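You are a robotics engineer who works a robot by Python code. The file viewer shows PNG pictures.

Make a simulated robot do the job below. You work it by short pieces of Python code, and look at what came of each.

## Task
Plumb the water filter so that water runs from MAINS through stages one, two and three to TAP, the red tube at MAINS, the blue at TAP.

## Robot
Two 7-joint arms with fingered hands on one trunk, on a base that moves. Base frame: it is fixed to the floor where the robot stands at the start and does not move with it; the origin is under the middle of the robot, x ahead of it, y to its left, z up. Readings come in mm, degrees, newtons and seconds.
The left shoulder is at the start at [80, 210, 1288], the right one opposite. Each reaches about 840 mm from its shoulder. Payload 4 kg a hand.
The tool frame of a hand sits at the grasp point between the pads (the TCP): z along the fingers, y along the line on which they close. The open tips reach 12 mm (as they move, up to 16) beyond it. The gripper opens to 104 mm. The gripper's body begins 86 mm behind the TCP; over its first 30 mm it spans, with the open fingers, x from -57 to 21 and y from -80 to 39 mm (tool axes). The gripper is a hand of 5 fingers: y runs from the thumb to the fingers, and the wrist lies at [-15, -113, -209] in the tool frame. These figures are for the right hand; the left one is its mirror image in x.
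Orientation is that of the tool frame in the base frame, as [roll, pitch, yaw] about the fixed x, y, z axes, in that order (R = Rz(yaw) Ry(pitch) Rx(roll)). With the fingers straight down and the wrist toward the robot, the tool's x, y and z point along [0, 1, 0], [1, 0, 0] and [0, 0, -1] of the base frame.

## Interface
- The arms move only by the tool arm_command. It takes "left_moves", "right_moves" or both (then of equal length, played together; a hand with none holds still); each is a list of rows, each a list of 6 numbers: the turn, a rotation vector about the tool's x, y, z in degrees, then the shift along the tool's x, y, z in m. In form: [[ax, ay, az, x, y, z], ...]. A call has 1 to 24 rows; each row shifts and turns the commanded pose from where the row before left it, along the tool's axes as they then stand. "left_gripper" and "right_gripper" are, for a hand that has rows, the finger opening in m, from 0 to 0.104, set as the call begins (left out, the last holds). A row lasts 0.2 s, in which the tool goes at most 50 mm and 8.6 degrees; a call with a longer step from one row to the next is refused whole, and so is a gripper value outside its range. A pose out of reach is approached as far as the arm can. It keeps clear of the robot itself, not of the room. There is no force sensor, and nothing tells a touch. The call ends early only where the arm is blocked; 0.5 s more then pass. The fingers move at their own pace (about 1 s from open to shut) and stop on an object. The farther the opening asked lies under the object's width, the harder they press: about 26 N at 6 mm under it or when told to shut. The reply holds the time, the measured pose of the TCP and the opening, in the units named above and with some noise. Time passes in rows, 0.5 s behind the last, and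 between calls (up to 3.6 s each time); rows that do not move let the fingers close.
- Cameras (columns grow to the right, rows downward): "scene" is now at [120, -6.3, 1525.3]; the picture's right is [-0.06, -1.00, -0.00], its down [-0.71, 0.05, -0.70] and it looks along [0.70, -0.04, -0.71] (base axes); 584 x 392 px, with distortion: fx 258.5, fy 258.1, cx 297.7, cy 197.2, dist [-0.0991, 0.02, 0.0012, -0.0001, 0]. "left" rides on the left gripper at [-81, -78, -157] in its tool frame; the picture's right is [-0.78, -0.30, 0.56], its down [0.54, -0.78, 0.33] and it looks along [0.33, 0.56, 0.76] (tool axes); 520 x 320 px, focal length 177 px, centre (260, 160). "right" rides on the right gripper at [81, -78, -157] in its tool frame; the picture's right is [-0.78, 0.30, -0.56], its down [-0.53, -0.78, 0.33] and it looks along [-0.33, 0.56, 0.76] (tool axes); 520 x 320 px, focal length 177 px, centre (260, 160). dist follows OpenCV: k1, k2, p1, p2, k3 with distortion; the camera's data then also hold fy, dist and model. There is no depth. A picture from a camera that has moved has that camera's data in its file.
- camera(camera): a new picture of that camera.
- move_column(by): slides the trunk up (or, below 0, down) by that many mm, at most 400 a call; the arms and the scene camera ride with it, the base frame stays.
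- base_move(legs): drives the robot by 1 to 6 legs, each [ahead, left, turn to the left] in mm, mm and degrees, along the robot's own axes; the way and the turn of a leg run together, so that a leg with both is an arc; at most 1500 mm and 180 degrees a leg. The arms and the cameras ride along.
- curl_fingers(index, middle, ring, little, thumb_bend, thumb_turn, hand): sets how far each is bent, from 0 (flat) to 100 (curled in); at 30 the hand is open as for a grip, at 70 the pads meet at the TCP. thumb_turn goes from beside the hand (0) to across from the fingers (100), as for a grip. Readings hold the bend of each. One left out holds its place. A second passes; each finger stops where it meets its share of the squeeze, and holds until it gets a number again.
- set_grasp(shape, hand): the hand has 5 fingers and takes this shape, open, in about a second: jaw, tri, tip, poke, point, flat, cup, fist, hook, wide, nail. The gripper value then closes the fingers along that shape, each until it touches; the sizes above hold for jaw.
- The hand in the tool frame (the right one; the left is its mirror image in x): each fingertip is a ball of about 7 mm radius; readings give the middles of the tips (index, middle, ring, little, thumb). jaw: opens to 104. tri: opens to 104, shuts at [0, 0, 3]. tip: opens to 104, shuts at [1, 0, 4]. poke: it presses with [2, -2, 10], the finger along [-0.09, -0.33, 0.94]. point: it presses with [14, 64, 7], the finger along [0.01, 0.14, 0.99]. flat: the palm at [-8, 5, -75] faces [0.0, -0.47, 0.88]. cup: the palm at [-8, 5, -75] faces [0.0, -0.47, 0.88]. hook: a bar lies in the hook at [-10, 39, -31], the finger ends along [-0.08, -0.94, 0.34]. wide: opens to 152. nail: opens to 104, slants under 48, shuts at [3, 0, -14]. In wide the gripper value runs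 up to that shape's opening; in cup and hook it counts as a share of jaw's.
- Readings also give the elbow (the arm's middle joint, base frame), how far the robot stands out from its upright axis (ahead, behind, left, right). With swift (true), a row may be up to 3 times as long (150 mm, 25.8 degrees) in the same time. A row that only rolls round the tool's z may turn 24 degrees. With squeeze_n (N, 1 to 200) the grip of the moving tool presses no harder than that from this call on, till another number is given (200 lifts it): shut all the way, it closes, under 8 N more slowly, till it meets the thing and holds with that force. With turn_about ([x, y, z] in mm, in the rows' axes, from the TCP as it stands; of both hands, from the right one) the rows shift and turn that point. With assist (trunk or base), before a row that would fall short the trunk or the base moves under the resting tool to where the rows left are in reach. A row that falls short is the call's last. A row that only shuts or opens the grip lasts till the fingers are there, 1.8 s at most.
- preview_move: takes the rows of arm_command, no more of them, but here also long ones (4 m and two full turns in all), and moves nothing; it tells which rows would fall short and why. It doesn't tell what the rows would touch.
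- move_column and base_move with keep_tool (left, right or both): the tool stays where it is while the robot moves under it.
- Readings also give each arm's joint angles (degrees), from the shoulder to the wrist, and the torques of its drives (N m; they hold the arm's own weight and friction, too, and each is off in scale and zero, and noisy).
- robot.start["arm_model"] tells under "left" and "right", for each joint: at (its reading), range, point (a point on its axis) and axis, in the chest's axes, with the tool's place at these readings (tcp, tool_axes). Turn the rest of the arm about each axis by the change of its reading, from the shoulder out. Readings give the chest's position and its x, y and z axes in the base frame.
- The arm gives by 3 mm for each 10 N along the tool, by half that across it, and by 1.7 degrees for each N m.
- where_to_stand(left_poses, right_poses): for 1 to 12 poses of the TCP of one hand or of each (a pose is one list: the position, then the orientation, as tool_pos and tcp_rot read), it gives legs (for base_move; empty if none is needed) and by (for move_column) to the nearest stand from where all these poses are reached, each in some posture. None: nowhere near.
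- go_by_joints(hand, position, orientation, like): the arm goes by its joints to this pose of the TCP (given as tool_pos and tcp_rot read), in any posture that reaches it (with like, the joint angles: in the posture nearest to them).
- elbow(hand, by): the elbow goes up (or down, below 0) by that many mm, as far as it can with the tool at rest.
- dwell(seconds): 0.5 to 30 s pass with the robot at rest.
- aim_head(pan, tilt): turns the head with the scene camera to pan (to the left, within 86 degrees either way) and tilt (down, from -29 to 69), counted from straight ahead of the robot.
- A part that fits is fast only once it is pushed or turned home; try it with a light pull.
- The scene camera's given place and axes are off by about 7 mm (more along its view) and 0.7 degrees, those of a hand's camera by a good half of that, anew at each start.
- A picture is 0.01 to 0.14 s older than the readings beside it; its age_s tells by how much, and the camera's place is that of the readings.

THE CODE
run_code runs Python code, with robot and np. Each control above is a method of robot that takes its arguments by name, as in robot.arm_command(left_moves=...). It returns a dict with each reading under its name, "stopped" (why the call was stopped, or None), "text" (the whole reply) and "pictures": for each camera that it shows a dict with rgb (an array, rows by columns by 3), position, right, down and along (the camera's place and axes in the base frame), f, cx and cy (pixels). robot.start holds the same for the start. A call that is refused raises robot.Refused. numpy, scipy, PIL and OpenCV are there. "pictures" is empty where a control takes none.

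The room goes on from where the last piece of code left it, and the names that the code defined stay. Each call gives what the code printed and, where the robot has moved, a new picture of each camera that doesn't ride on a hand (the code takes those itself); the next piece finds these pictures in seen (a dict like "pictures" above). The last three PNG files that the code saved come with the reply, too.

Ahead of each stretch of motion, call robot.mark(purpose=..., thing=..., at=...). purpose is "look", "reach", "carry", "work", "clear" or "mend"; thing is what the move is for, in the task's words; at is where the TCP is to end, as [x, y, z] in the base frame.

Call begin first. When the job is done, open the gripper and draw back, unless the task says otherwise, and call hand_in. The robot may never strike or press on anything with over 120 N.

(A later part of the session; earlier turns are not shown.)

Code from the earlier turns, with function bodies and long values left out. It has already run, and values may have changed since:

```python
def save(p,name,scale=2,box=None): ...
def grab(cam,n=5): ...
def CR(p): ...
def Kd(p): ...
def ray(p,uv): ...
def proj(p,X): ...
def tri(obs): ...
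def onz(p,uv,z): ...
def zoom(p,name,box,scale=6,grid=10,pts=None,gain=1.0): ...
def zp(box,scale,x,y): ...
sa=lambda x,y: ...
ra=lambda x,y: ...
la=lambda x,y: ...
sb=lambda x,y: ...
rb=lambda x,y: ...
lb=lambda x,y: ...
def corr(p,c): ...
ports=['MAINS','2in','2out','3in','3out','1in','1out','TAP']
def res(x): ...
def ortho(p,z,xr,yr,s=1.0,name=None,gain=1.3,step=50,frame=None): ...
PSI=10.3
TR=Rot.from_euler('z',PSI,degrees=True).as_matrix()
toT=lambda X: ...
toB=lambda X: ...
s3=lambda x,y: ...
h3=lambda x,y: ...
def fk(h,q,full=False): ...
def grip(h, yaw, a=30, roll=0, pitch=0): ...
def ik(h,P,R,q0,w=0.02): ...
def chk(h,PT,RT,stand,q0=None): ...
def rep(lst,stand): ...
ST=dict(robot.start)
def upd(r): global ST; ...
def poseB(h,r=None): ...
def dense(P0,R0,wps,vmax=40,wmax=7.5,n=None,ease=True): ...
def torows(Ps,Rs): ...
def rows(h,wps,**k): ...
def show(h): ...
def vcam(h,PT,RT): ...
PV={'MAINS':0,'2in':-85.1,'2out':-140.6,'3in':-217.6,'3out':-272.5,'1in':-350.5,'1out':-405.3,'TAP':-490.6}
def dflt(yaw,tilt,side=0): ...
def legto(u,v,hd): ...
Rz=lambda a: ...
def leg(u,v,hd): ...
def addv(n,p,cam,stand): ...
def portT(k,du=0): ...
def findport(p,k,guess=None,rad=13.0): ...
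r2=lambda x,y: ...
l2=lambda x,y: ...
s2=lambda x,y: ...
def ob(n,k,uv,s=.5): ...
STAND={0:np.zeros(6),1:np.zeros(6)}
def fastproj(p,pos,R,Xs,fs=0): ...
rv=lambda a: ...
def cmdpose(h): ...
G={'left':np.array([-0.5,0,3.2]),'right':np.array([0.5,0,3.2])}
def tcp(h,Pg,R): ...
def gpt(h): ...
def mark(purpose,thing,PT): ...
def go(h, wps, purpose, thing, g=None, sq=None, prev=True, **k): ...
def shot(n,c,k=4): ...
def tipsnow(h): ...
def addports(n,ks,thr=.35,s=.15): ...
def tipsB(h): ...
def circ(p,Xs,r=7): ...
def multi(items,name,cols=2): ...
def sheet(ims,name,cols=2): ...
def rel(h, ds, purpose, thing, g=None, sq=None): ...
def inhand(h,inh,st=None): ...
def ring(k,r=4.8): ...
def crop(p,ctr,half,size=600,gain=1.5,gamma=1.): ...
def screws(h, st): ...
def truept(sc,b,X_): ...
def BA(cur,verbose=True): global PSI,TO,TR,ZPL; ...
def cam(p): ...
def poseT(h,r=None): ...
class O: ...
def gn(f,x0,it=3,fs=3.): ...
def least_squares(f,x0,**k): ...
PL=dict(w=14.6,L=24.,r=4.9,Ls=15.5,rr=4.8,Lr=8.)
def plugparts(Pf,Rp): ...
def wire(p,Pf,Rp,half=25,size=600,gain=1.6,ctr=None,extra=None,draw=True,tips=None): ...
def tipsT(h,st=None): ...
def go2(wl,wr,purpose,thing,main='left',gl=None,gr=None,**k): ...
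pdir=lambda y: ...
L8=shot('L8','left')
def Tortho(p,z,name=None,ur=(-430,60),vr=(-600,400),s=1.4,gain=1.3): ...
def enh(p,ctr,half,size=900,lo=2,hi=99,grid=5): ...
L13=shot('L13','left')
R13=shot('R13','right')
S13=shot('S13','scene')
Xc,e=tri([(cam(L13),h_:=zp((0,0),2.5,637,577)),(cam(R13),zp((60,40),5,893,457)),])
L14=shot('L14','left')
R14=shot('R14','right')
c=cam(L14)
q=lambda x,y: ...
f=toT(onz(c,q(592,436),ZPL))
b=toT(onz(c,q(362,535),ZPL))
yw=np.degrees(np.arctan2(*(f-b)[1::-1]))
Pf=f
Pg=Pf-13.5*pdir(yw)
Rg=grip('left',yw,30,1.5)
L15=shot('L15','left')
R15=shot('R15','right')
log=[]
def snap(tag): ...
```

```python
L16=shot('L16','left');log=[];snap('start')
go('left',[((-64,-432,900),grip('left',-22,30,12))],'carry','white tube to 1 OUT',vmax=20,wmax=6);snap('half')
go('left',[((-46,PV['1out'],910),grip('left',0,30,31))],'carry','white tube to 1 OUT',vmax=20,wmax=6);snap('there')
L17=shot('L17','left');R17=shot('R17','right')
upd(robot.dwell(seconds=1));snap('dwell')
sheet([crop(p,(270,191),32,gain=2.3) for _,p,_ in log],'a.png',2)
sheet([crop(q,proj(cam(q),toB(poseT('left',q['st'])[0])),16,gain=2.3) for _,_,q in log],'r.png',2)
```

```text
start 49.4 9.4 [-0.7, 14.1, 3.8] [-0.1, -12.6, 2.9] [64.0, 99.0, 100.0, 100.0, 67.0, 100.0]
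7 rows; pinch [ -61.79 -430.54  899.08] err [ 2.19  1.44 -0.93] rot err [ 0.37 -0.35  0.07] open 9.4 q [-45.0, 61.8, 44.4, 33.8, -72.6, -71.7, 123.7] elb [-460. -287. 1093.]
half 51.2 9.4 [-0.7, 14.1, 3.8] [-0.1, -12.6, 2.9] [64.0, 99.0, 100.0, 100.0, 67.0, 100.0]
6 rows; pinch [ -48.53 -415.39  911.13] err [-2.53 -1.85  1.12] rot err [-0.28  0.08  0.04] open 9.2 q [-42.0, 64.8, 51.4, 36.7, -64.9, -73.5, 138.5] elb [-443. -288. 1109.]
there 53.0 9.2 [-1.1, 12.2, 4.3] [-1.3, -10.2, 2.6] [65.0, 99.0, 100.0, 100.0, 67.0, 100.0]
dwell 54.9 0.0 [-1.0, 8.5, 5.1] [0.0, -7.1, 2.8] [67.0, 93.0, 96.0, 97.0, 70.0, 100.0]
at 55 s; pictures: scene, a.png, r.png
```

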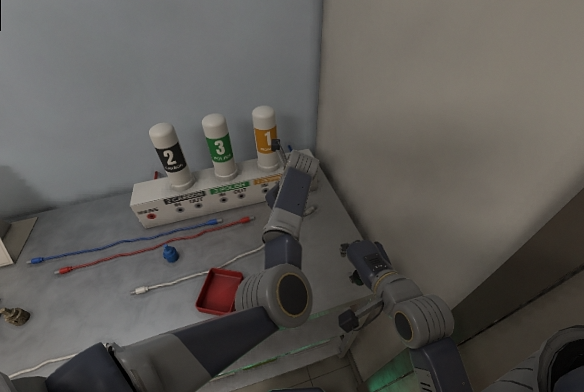

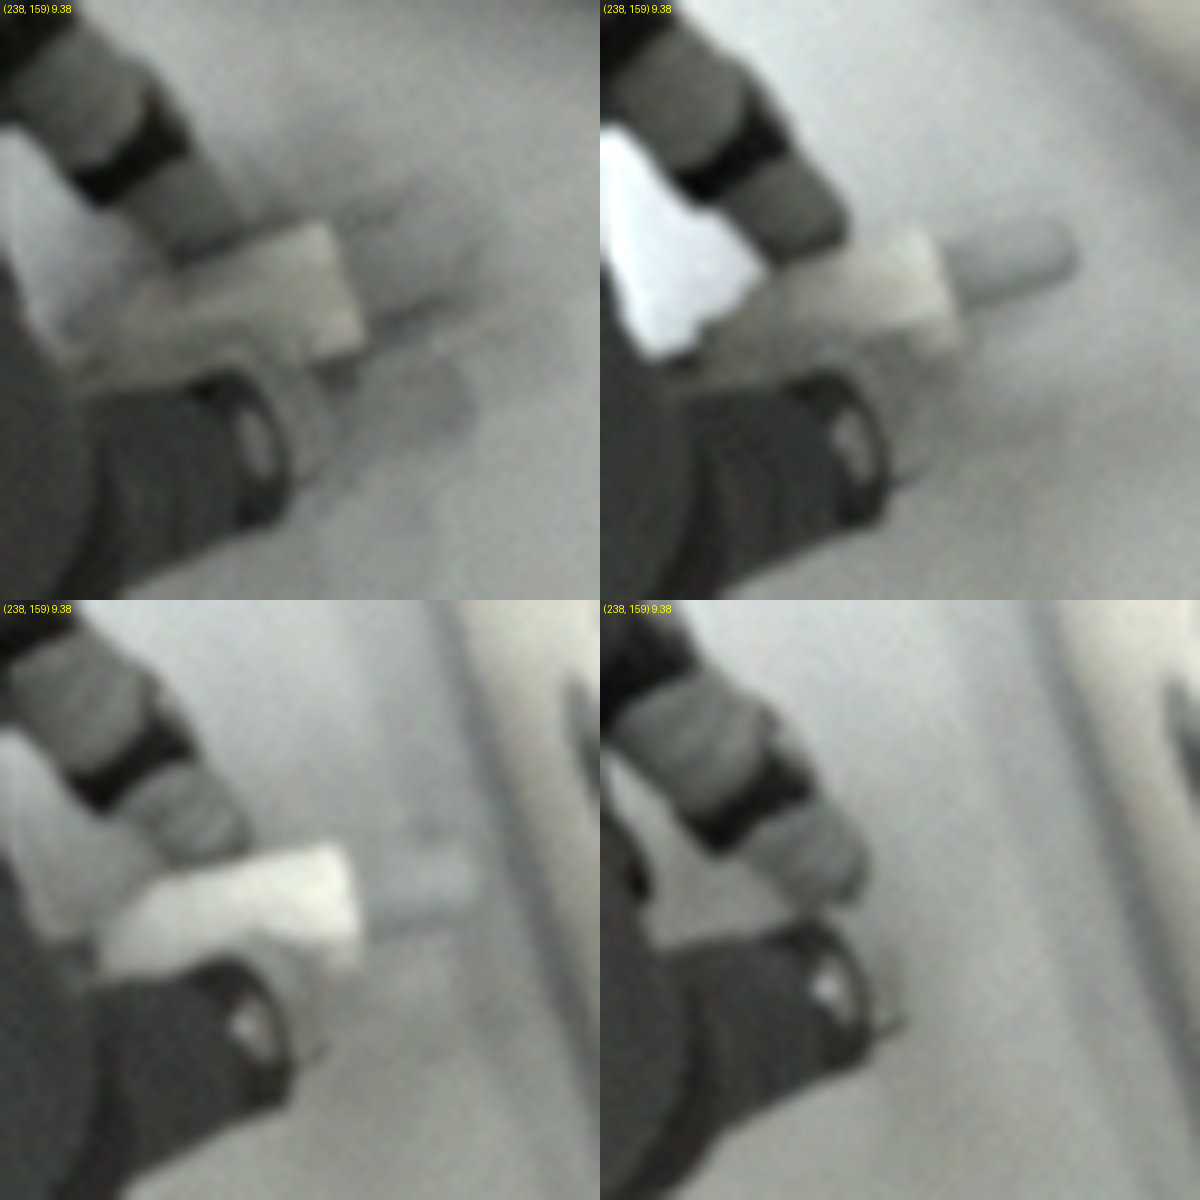

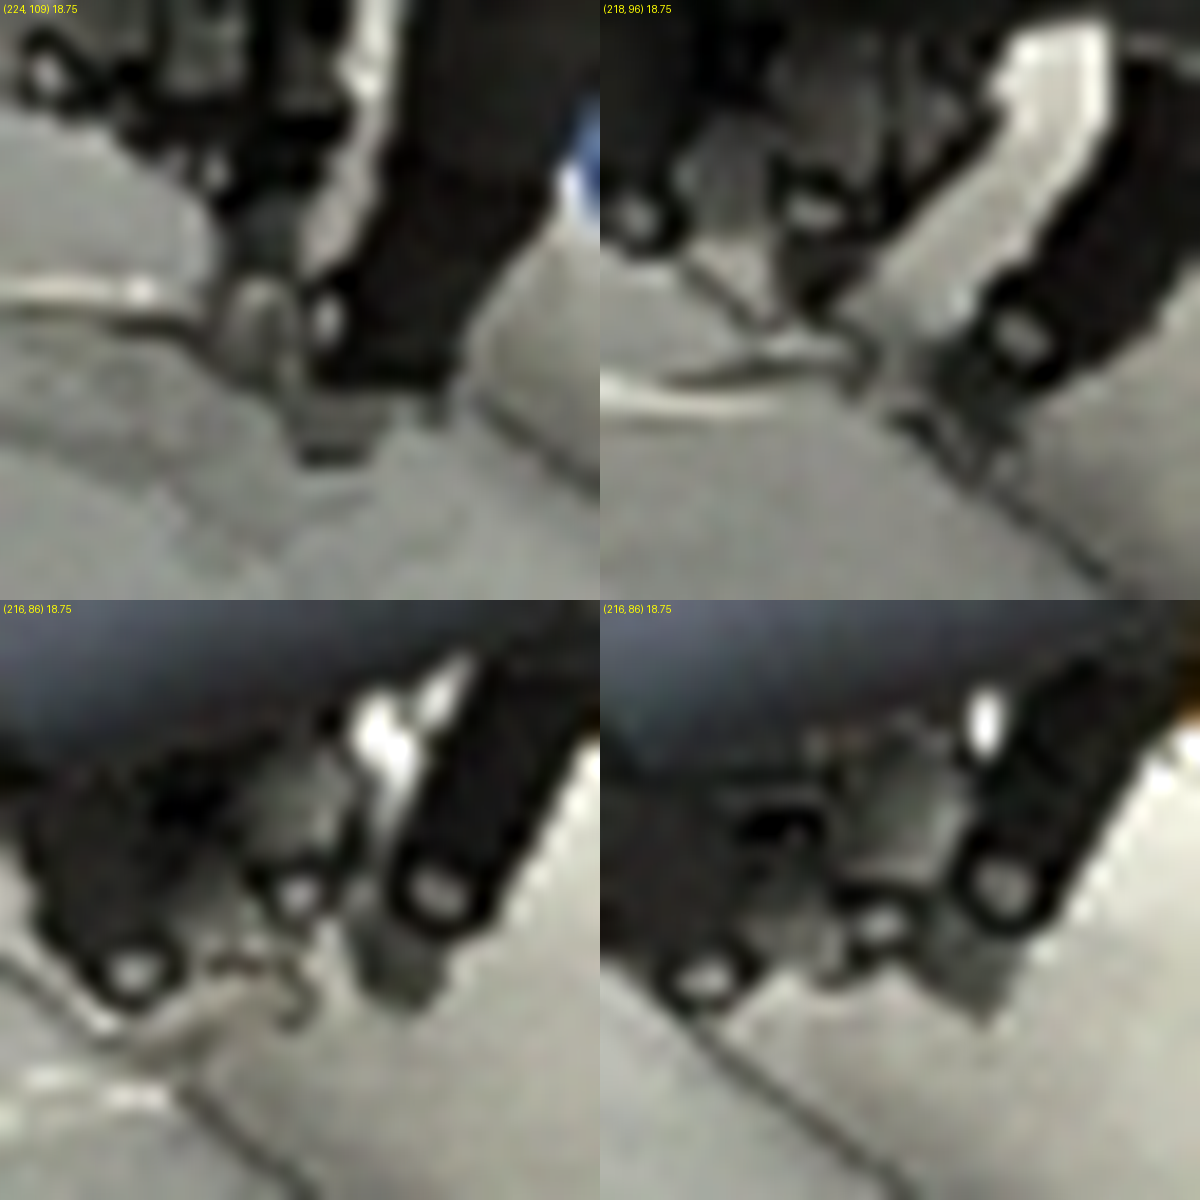

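```python
def onplane(p,uv,h,x,st=None):
    P,R=poseT(h,st or p['st']);o,v=ray(cam(p),uv);o=R.T@(toT(o)-P);v=R.T@TR.T@v
    return o+v*(x-o[0])/v[0]
q=log[2][2];q['stand']=1
off=np.array([.8,.7])
for nm,uv in(('little PIP',(222.7,105.5)),('little DIP',(231.2,101.2))):
    X_=onplane(q,np.array(uv)+off,'left',47);d=X_-[6,0,0]-G['left'];print(nm,X_,'behind',d[0]*.866-d[2]*.5,'side',d[1],'up',-d[2]*.866-d[0]*.5)
print('thumb IP',onplane(q,np.array((216+437/18.75-.5,86+292/18.75-.5))+off,'left',8))
sheet([crop(R17,(215,105),32,900,gain=1.8),crop(log[1][2],(220,112),32,900,gain=1.8)],'r.png')
zoom(log[2][1],'l.png',(0,0,340,260),4,grid=20,gain=1.6)
L18=shot('L18','left');R18=shot('R18','right');S18=shot('S18','scene');Tortho(S18,863.5,'a.png')
```

```text
little PIP [ 47.    10.94 -37.48] behind 55.997191799290704 side 10.937837743436347 up 14.990744196371502
little DIP [ 47.    -8.08 -54.33] behind 64.42288162935455 side -8.077261101035312 up 29.58403898204208
thumb IP [  8.   -18.59 -15.97]
at 55 s; pictures: r.png, l.png, a.png
```

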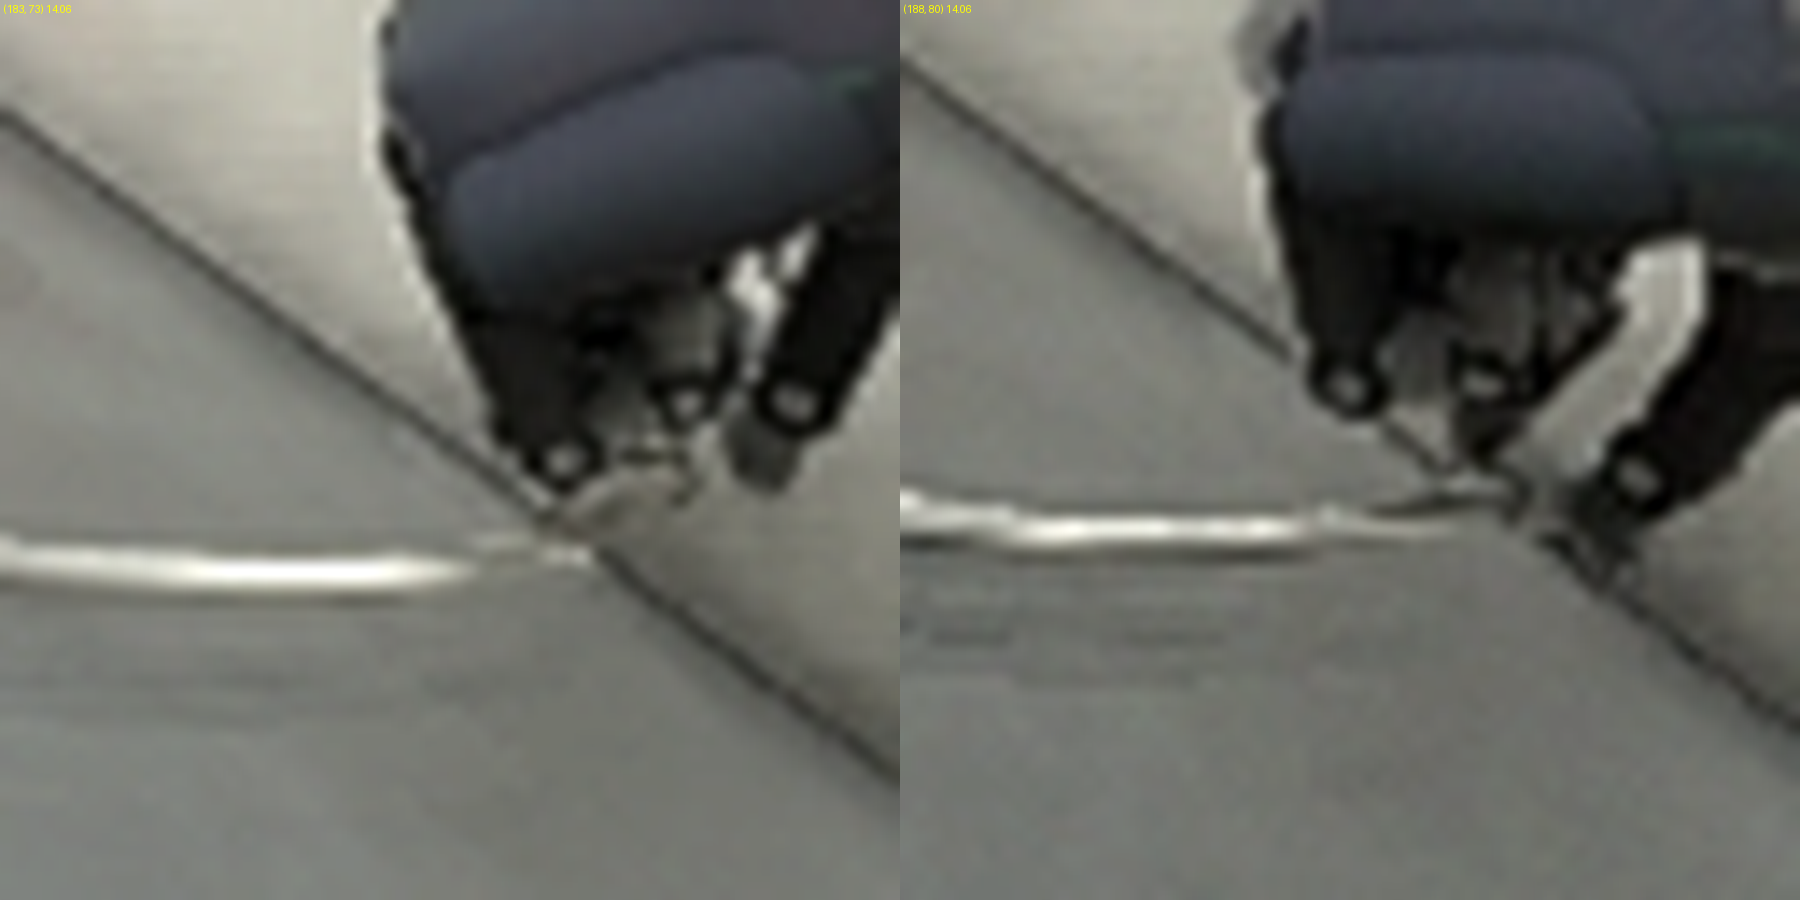

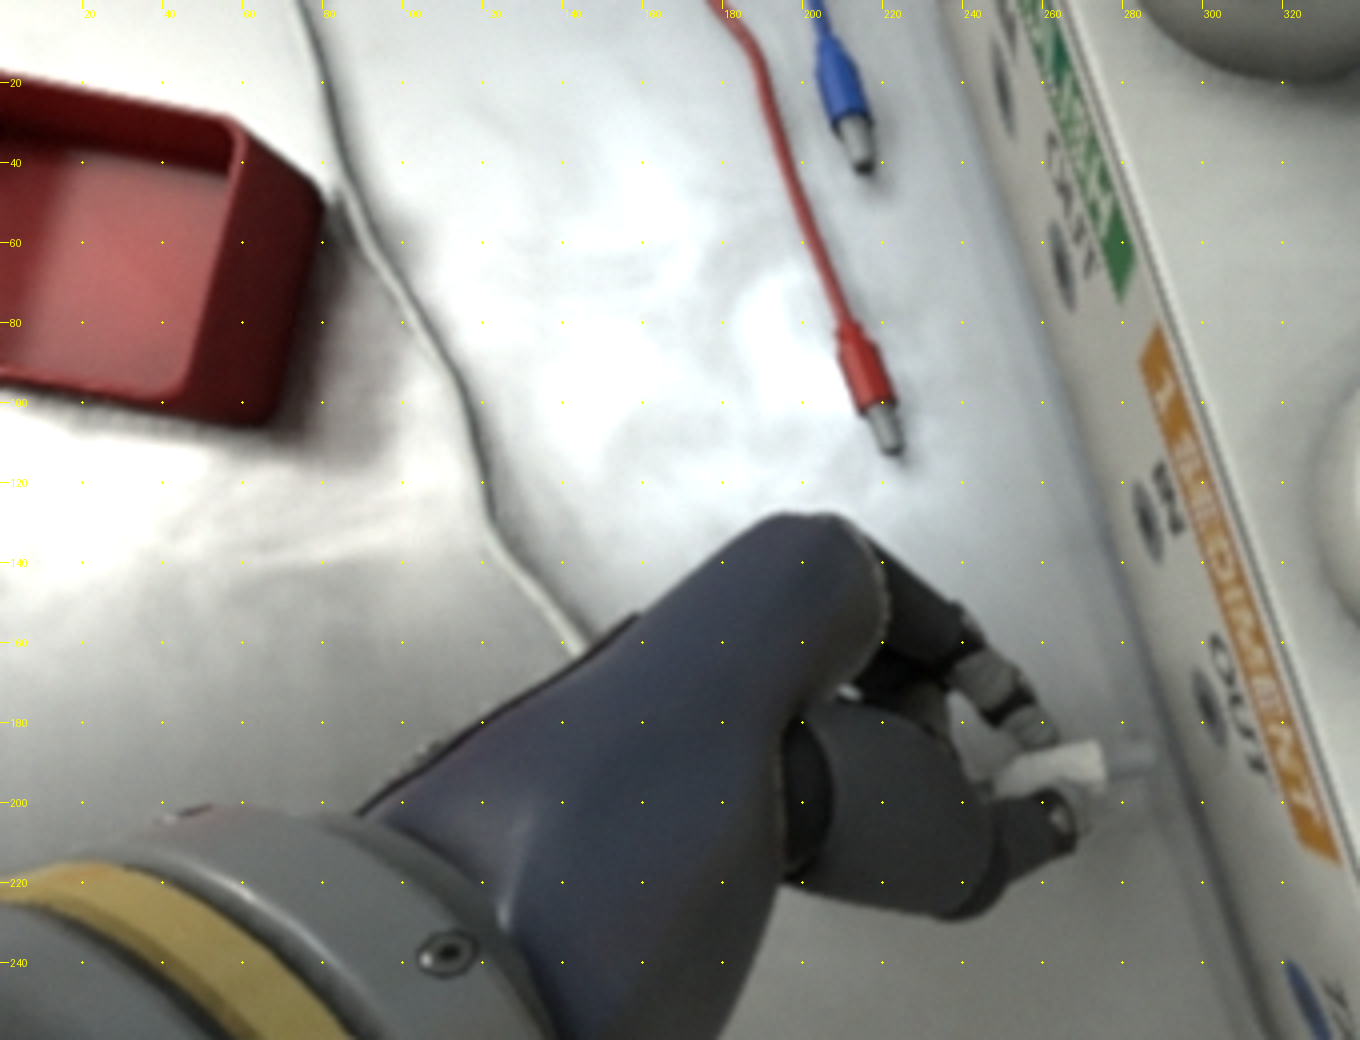

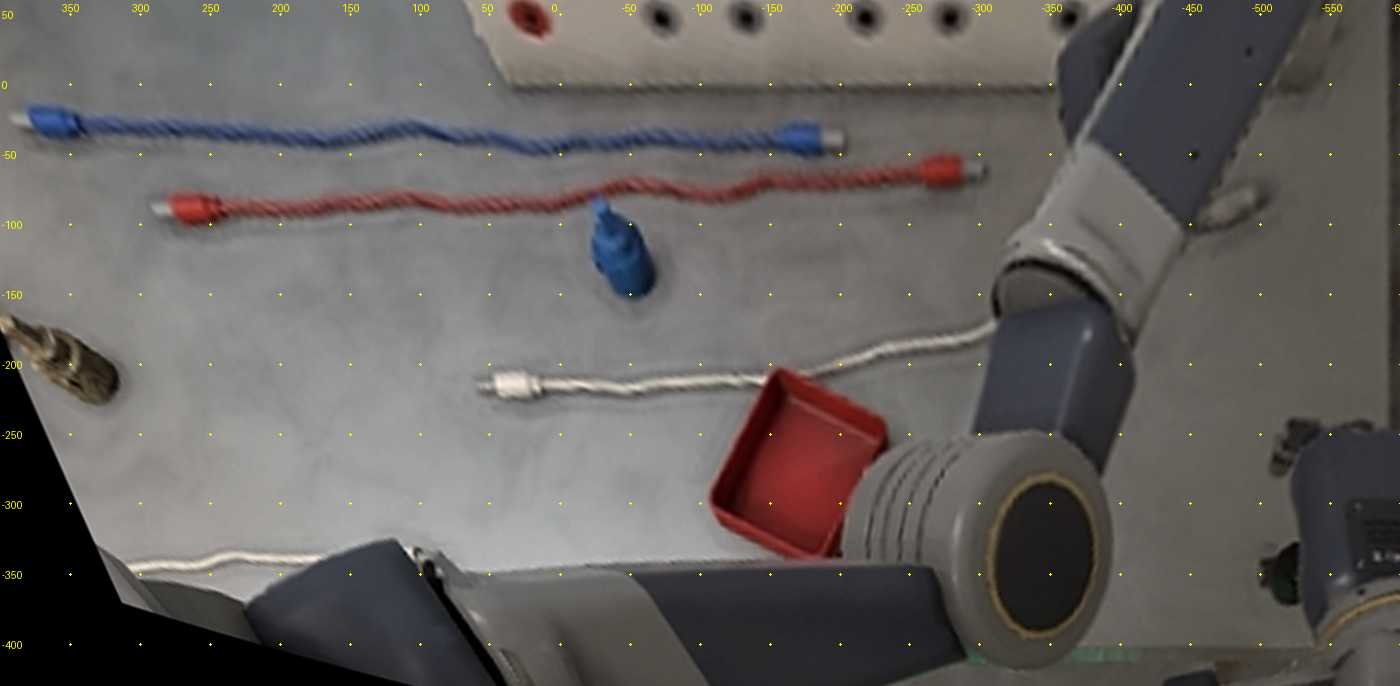

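```python
for t,p,_ in log: print(t,p['st']['left_joint torques'])
Xc,e=tri([(cam(S18),proj(cam(S18),toB((-85,-480,863.5)))),(cam(L18),proj(cam(L18),toB((-88,-479,868))))])
sheet([wire(L18,np.array([-82,-490,868.]),Rz(-62),gain=2.2,half=30),wire(R18,np.array([-82,-490,868.]),Rz(-62),gain=2,half=16),wire(S18,np.array([-82,-490,868.]),Rz(-62),gain=2,half=14)],'a.png',3)
def rep(lst,stand,q0=None):
    print('stand',stand)
    for nm,h,P,yaw,a,roll in lst:
        q,e,pts=chk(h,P,grip(h,yaw,a,roll),stand,q0)
        print(' ',nm,h,'err %.1f'%e,np.round(q),'elb',np.round(pts[3]),'wr',np.round(pts[5]),'d %.0f'%np.linalg.norm(pts[5]-pts[1]))
LA=[('w1R','left',(-88,-480,870),-62,25,0),('1out','left',(-8,-413,912),0,25,0),('redR','left',(-66,-273,870),-87,25,0),('1in','left',(-8,-357,912),0,25,0),('blueR','left',(-43,-174,870),-90,25,0),('3out','left',(-8,-278,912),0,25,0),('3in','left',(-8,-222,912),0,25,0),('w2R','left',(-341,110,870),-90,25,0)]
print(toT(ST['chest position']))
rep(LA,(-700,-260,-40,1250),[-10,55,40,45,-55,-65,130]);rep(LA,(-695,-280,-30,1230),[-10,55,40,45,-55,-65,130])
```

```text
start [0.35, 18.62, -2.77, 7.95, -0.79, 0.41, 0.04]
half [0.31, 20.39, -2.78, 7.13, -1.07, 0.1, 0.06]
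there [0.74, 20.66, -2.87, 5.48, -0.6, 0.21, -0.01]
dwell [0.11, 20.18, -2.57, 5.94, -0.67, 0.23, -0.07]
[-705.47 -242.31 1247.7 ]
stand (-700, -260, -40, 1250)
  w1R left err 0.0 [-25.  27.  25.  77. -39. -67.  79.] elb [-462. -261.  975.] wr [-236. -443. 1053.] d 445
  1out left err 0.0 [-12.  61.  32.  30. -71. -93. 135.] elb [-357. -355. 1090.] wr [-110. -526. 1095.] d 569
  redR left err 0.0 [  5.  13.  36.  95.  13. -67.   8.] elb [-468. -189.  955.] wr [-185. -177. 1053.] d 378
  1in left err 0.0 [-13.  53.  35.  47. -71. -92. 124.] elb [-377. -338. 1056.] wr [-110. -470. 1095.] d 533
  blueR left err 0.0 [ 21.  22.  41.  87.  20. -76. -15.] elb [-418. -192.  966.] wr [-156.  -72. 1053.] d 408
  3out left err 0.0 [-12.  45.  39.  63. -69. -89. 112.] elb [-392. -314. 1026.] wr [-110. -391. 1095.] d 490
  3in left err 0.0 [-10.  40.  41.  71. -67. -86. 105.] elb [-396. -296. 1012.] wr [-110. -335. 1095.] d 464
  w2R left err 0.0 [-14. -32. 115.  85.  72. -96. -46.] elb [-608.  -38.  990.] wr [-454.  212. 1053.] d 414
stand (-695, -280, -30, 1230)
  w1R left err 0.0 [-31.  32.  22.  74. -39. -69.  78.] elb [-460. -263.  965.] wr [-236. -443. 1053.] d 456
  1out left err 0.0 [-18.  68.  29.  20. -70. -93. 138.] elb [-350. -345. 1101.] wr [-110. -526. 1095.] d 584
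  redR left err 0.0 [ -0.  18.  29.  93.  10. -69.  11.] elb [-463. -182.  939.] wr [-185. -177. 1053.] d 384
  1in left err 0.0 [-20.  58.  32.  41. -70. -93. 125.] elb [-373. -330. 1056.] wr [-110. -470. 1095.] d 548
  blueR left err 0.0 [ 14.  25.  35.  86.  18. -77. -11.] elb [-419. -178.  951.] wr [-156.  -72. 1053.] d 412
  3out left err 0.0 [-19.  49.  35.  59. -69. -91. 113.] elb [-389. -306. 1021.] wr [-110. -391. 1095.] d 504
  3in left err 0.0 [-16.  45.  37.  67. -67. -88. 105.] elb [-393. -288. 1006.] wr [-110. -335. 1095.] d 478
  w2R left err 0.0 [-25. -32. 114.  90.  73. -96. -40.] elb [-625.  -22.  972.] wr [-454.  212. 1053.] d 396
at 55 s; pictures: a.png
```

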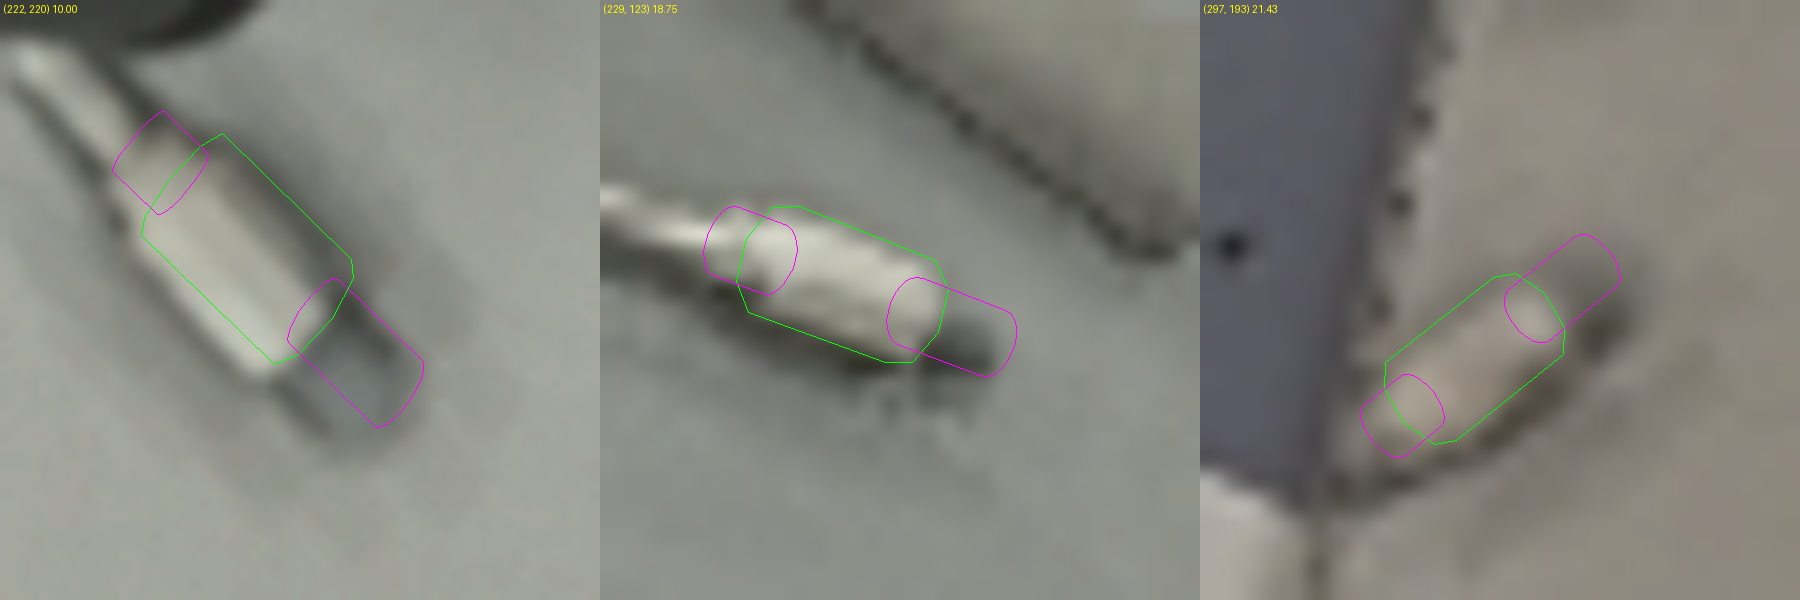

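```python
def leg(u,v,hd):
    c=np.array(ST['chest position']);ax=np.array(ST['chest axes']);th=np.degrees(np.arctan2(-ax[0][1],ax[0][0]));th=ST['robot x, y, heading'][2];c[2]=0
    dth=hd+PSI-th;d=Rz(-th)@(toB((u,v,0))-c)
    d=Rz(-dth/2)@d/np.sinc(np.radians(dth)/2/np.pi)
    return [float(d[0]),float(d[1]),float(dth)]
lg=leg(-703,-252,-40);print(lg)
mark('mend','white tube',gpt('left'))
r=upd(robot.base_move(legs=[lg],keep_tool='both'));print(r['stopped'],r['robot x, y, heading'],toT(r['chest position']),r['stands out']);show('left');show('right')
upd(robot.aim_head(pan=30,tilt=48))
CUR=2;STAND[2]=STAND[1].copy()
L19=shot('L19','left');R19=shot('R19','right');S19=shot('S19','scene')
for k in('3in','3out','1in','1out'):
    r=findport(L19,k,rad=12);print(k,r,r[0]-proj(cam(L19),toB(portT(k))))
    if r[1]<.35: ob('L19',k,r[0],.3)
addports('R19',['2out','3in','3out','TAP'],thr=.35);addports('S19',ports,thr=.33)
zoom(S19,'a.png',(0,0,584,392),2.5,grid=0,gain=1.3);zoom(R19,'r.png',(0,0,520,320),2.5,grid=0,gain=1.4)
```

```text
[6.649428560600296, -7.494533092710814, -25.31056416097445]
None [423.8, -531.9, -29.2] [-703.37 -251.67 1249.3 ] [623.0, 270.0, 335.0, 298.0]
left T [ -52.19 -417.39  913.67] open 0.0 q [-33.8, 51.7, 62.8, 74.0, -59.4, -79.1, 120.2] elb [-460. -367. 1056.] stopped None
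right T [-350.4  -476.54  956.18] open 33.9 q [-31.0, -0.8, -2.1, 116.3, 7.0, -53.7, -7.4] elb [-802. -458.  949.] stopped None
3in (array([250.42,  21.21]), np.float64(0.2650810089045091)) [-1.08  2.69]
3out (array([265.34,  65.61]), np.float64(0.23211510369352412)) [-0.98  3.02]
1in (array([286.81, 129.28]), np.float64(0.2543368806988317)) [-0.92  3.04]
1out (array([302.52, 176.15]), np.float64(0.2729566994646666)) [-0.78  3.62]
R19 2out [134.12  15.99] [ 2.51 -1.01] 0.96 skip
R19 3in [172.07  45.11] [6.   0.56] 0.37 skip
R19 3out [182.36  58.55] [-5.55 -3.45] 0.89 skip
R19 TAP [261.32 117.74] [ 3.27 -0.33] 0.84 skip
S19 MAINS [177.66 189.47] [-0.07  0.05] 0.23 
S19 2in [205.08 186.05] [-0.06  0.08] 0.21 
S19 2out [222.67 183.87] [-0.07  0.09] 0.17 
S19 3in [247.41 180.87] [-0.05  0.12] 0.17 
S19 3out [264.85 178.74] [-0.03  0.1 ] 0.22 
S19 1in [289.08 175.87] [-0.04  0.11] 0.35 skip
S19 1out [305.16 171.68] [-0.87 -2.09] 0.84 skip
S19 TAP [327.63 171.38] [-4.14  0.6 ] 0.82 skip
at 61 s; pictures: scene, a.png, r.png
```

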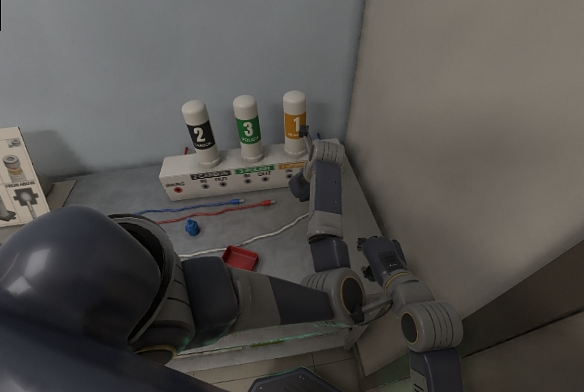

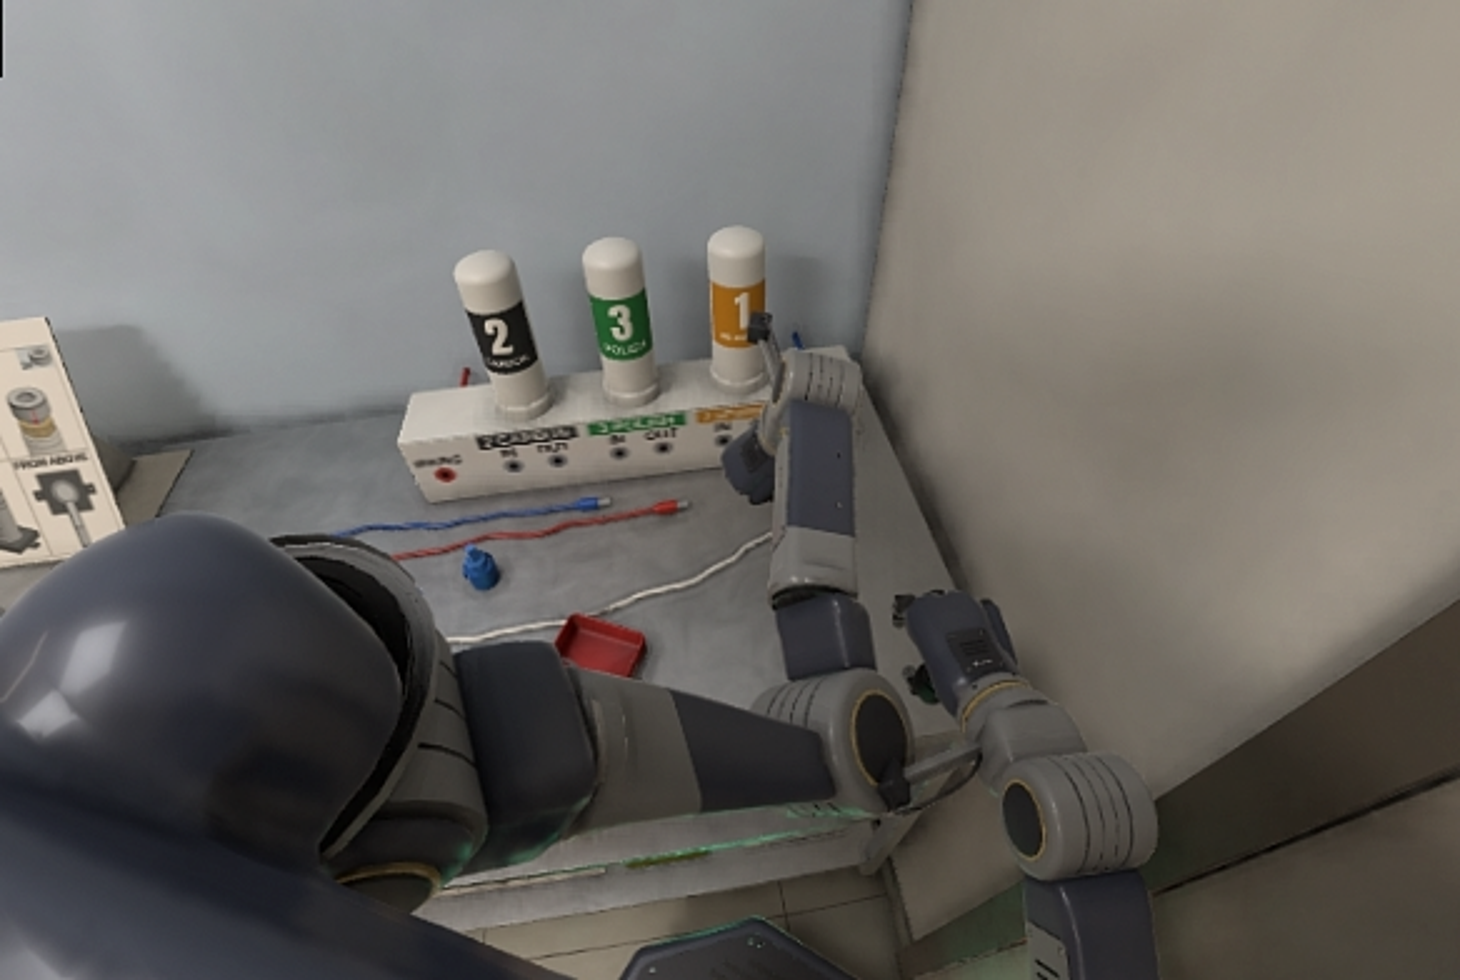

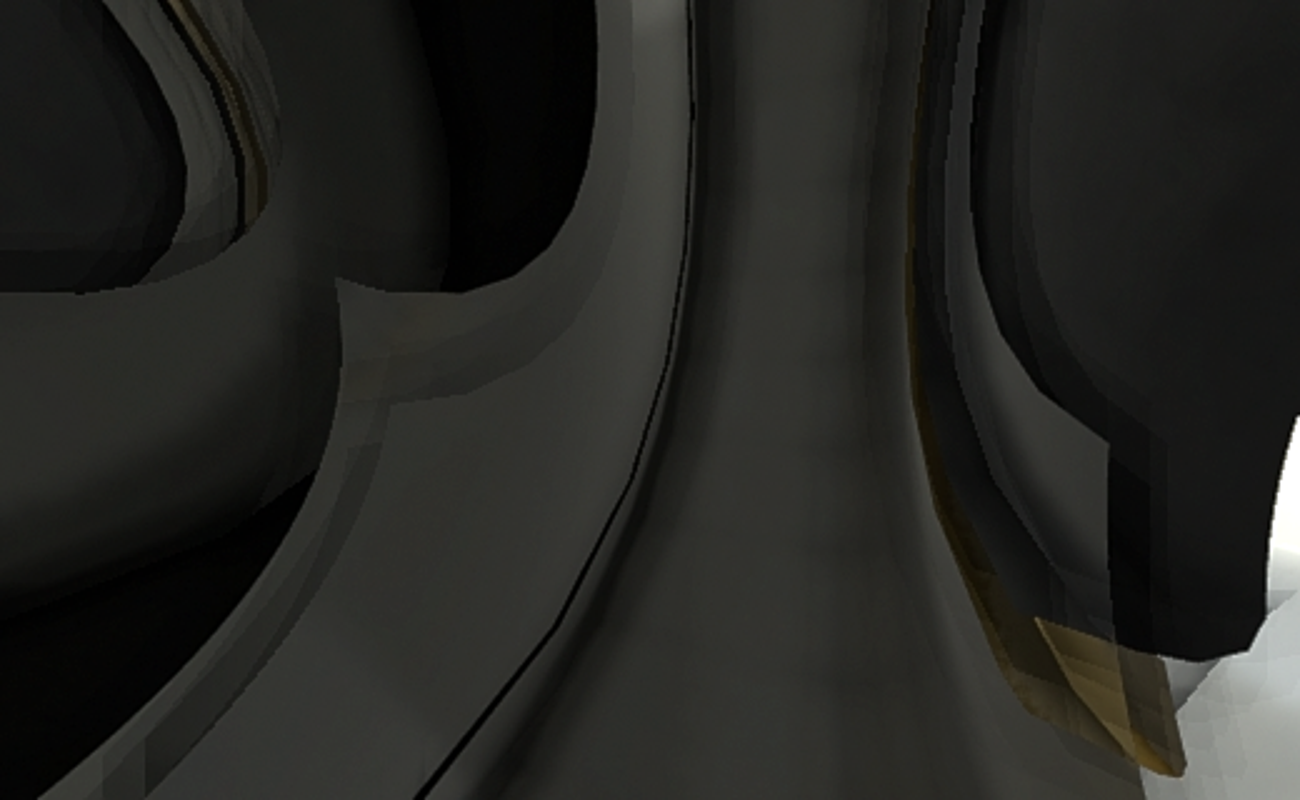

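```python
PL.update(w=14.0,L=22.5,r=4.7,Ls=15.,Lr=8.)
c=cam(L18);q=lambda x,y:zp((222,220),10,x,y)
f=toT(onz(c,q(303,332),ZPL));b=toT(onz(c,q(138,158),ZPL));yw=np.degrees(np.arctan2(*(f-b)[1::-1]));print(f,b,yw)
Pf=f;TILT=25;Pg=Pf-13*pdir(yw);Rg=grip('left',yw,TILT,1.5)
go2([(gpt('left')+[-2,-4,3],grip('left',-6,29,27),1.5),(Pg+[0,10,36],grip('left',yw+14,26,8)),(Pg+[0,0,22],Rg),(Pg+[0,0,4],Rg,9)],[((-400,-485,925),dflt(0,20)),((-500,-478,880),dflt(0,10))],'mend','white tube',gl=32,vmax=30,wmax=6.5)
print(ST['left_fingertips'],cmdpose('left'))
L20=shot('L20','left');R20=shot('R20','right');S20=shot('S20','scene')
addports('L20',ports[1:],thr=.3);addports('S20',ports,thr=.3)
sheet([wire(L20,Pf,Rz(yw),gain=2.5,half=32,tips='left'),wire(L20,Pf,Rz(yw),gain=2.5,half=32,draw=False)],'a.png')
zoom(R20,'r.png',(0,0,520,320),2.5,grid=0,gain=1.4)
```

```text
[ -84.14 -492.14  867.87] [ -97.78 -463.77  867.87] -64.32128231052926
18 rows None
left pinch [ -89.29 -479.98  870.86] err [ 0.5   0.46 -1.01] rot err [-0.11  0.3  -0.21] open 31.2 q [-39.7, 33.6, 51.1, 78.5, -43.8, -61.5, 66.0] elb [-497. -295.  994.]
right pinch [-501.18 -477.43  880.29] err [-1.17  0.58  0.29] rot err [-0.11  0.1   0.1 ] open 33.9 q [-28.6, -27.7, 1.1, 128.5, 11.3, -54.9, -14.6] elb [-932. -434.  992.]
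[[0.4, 22.6, 3.9], [8.6, -4.0, -46.2], [25.1, -7.7, -56.8], [35.9, -7.8, -61.8], [0.5, -23.5, 2.7]] [-0.28 -0.17  0.28]
L20 2in [ 28.33 115.58] [1.   0.95] 0.2 
L20 2out [ 54.02 114.85] [1.18 1.04] 0.21 
L20 3in [ 93.8 113.5] [1.19 0.98] 0.19 
L20 3out [125.21 112.43] [1.24 0.93] 0.21 
L20 1in [174.76 110.79] [1.33 0.9 ] 0.22 
L20 1out [214.41 109.57] [1.52 0.95] 0.2 
L20 TAP [284.78 106.93] [1.83 0.58] 0.39 skip
S20 MAINS [177.77 189.35] [-0.08  0.03] 0.24 
S20 2in [205.18 185.94] [-0.06  0.06] 0.21 
S20 2out [222.78 183.79] [-0.05  0.09] 0.17 
S20 3in [247.47 180.78] [-0.06  0.11] 0.18 
S20 3out [264.92 178.68] [-0.02  0.1 ] 0.2 
S20 1in [289.14 175.78] [-0.02  0.09] 0.2 
S20 1out [306.06 173.8 ] [-0.01  0.09] 0.18 
S20 TAP [331.76 170.78] [-0.02  0.05] 0.31 skip
at 65 s; pictures: scene, a.png, r.png
```

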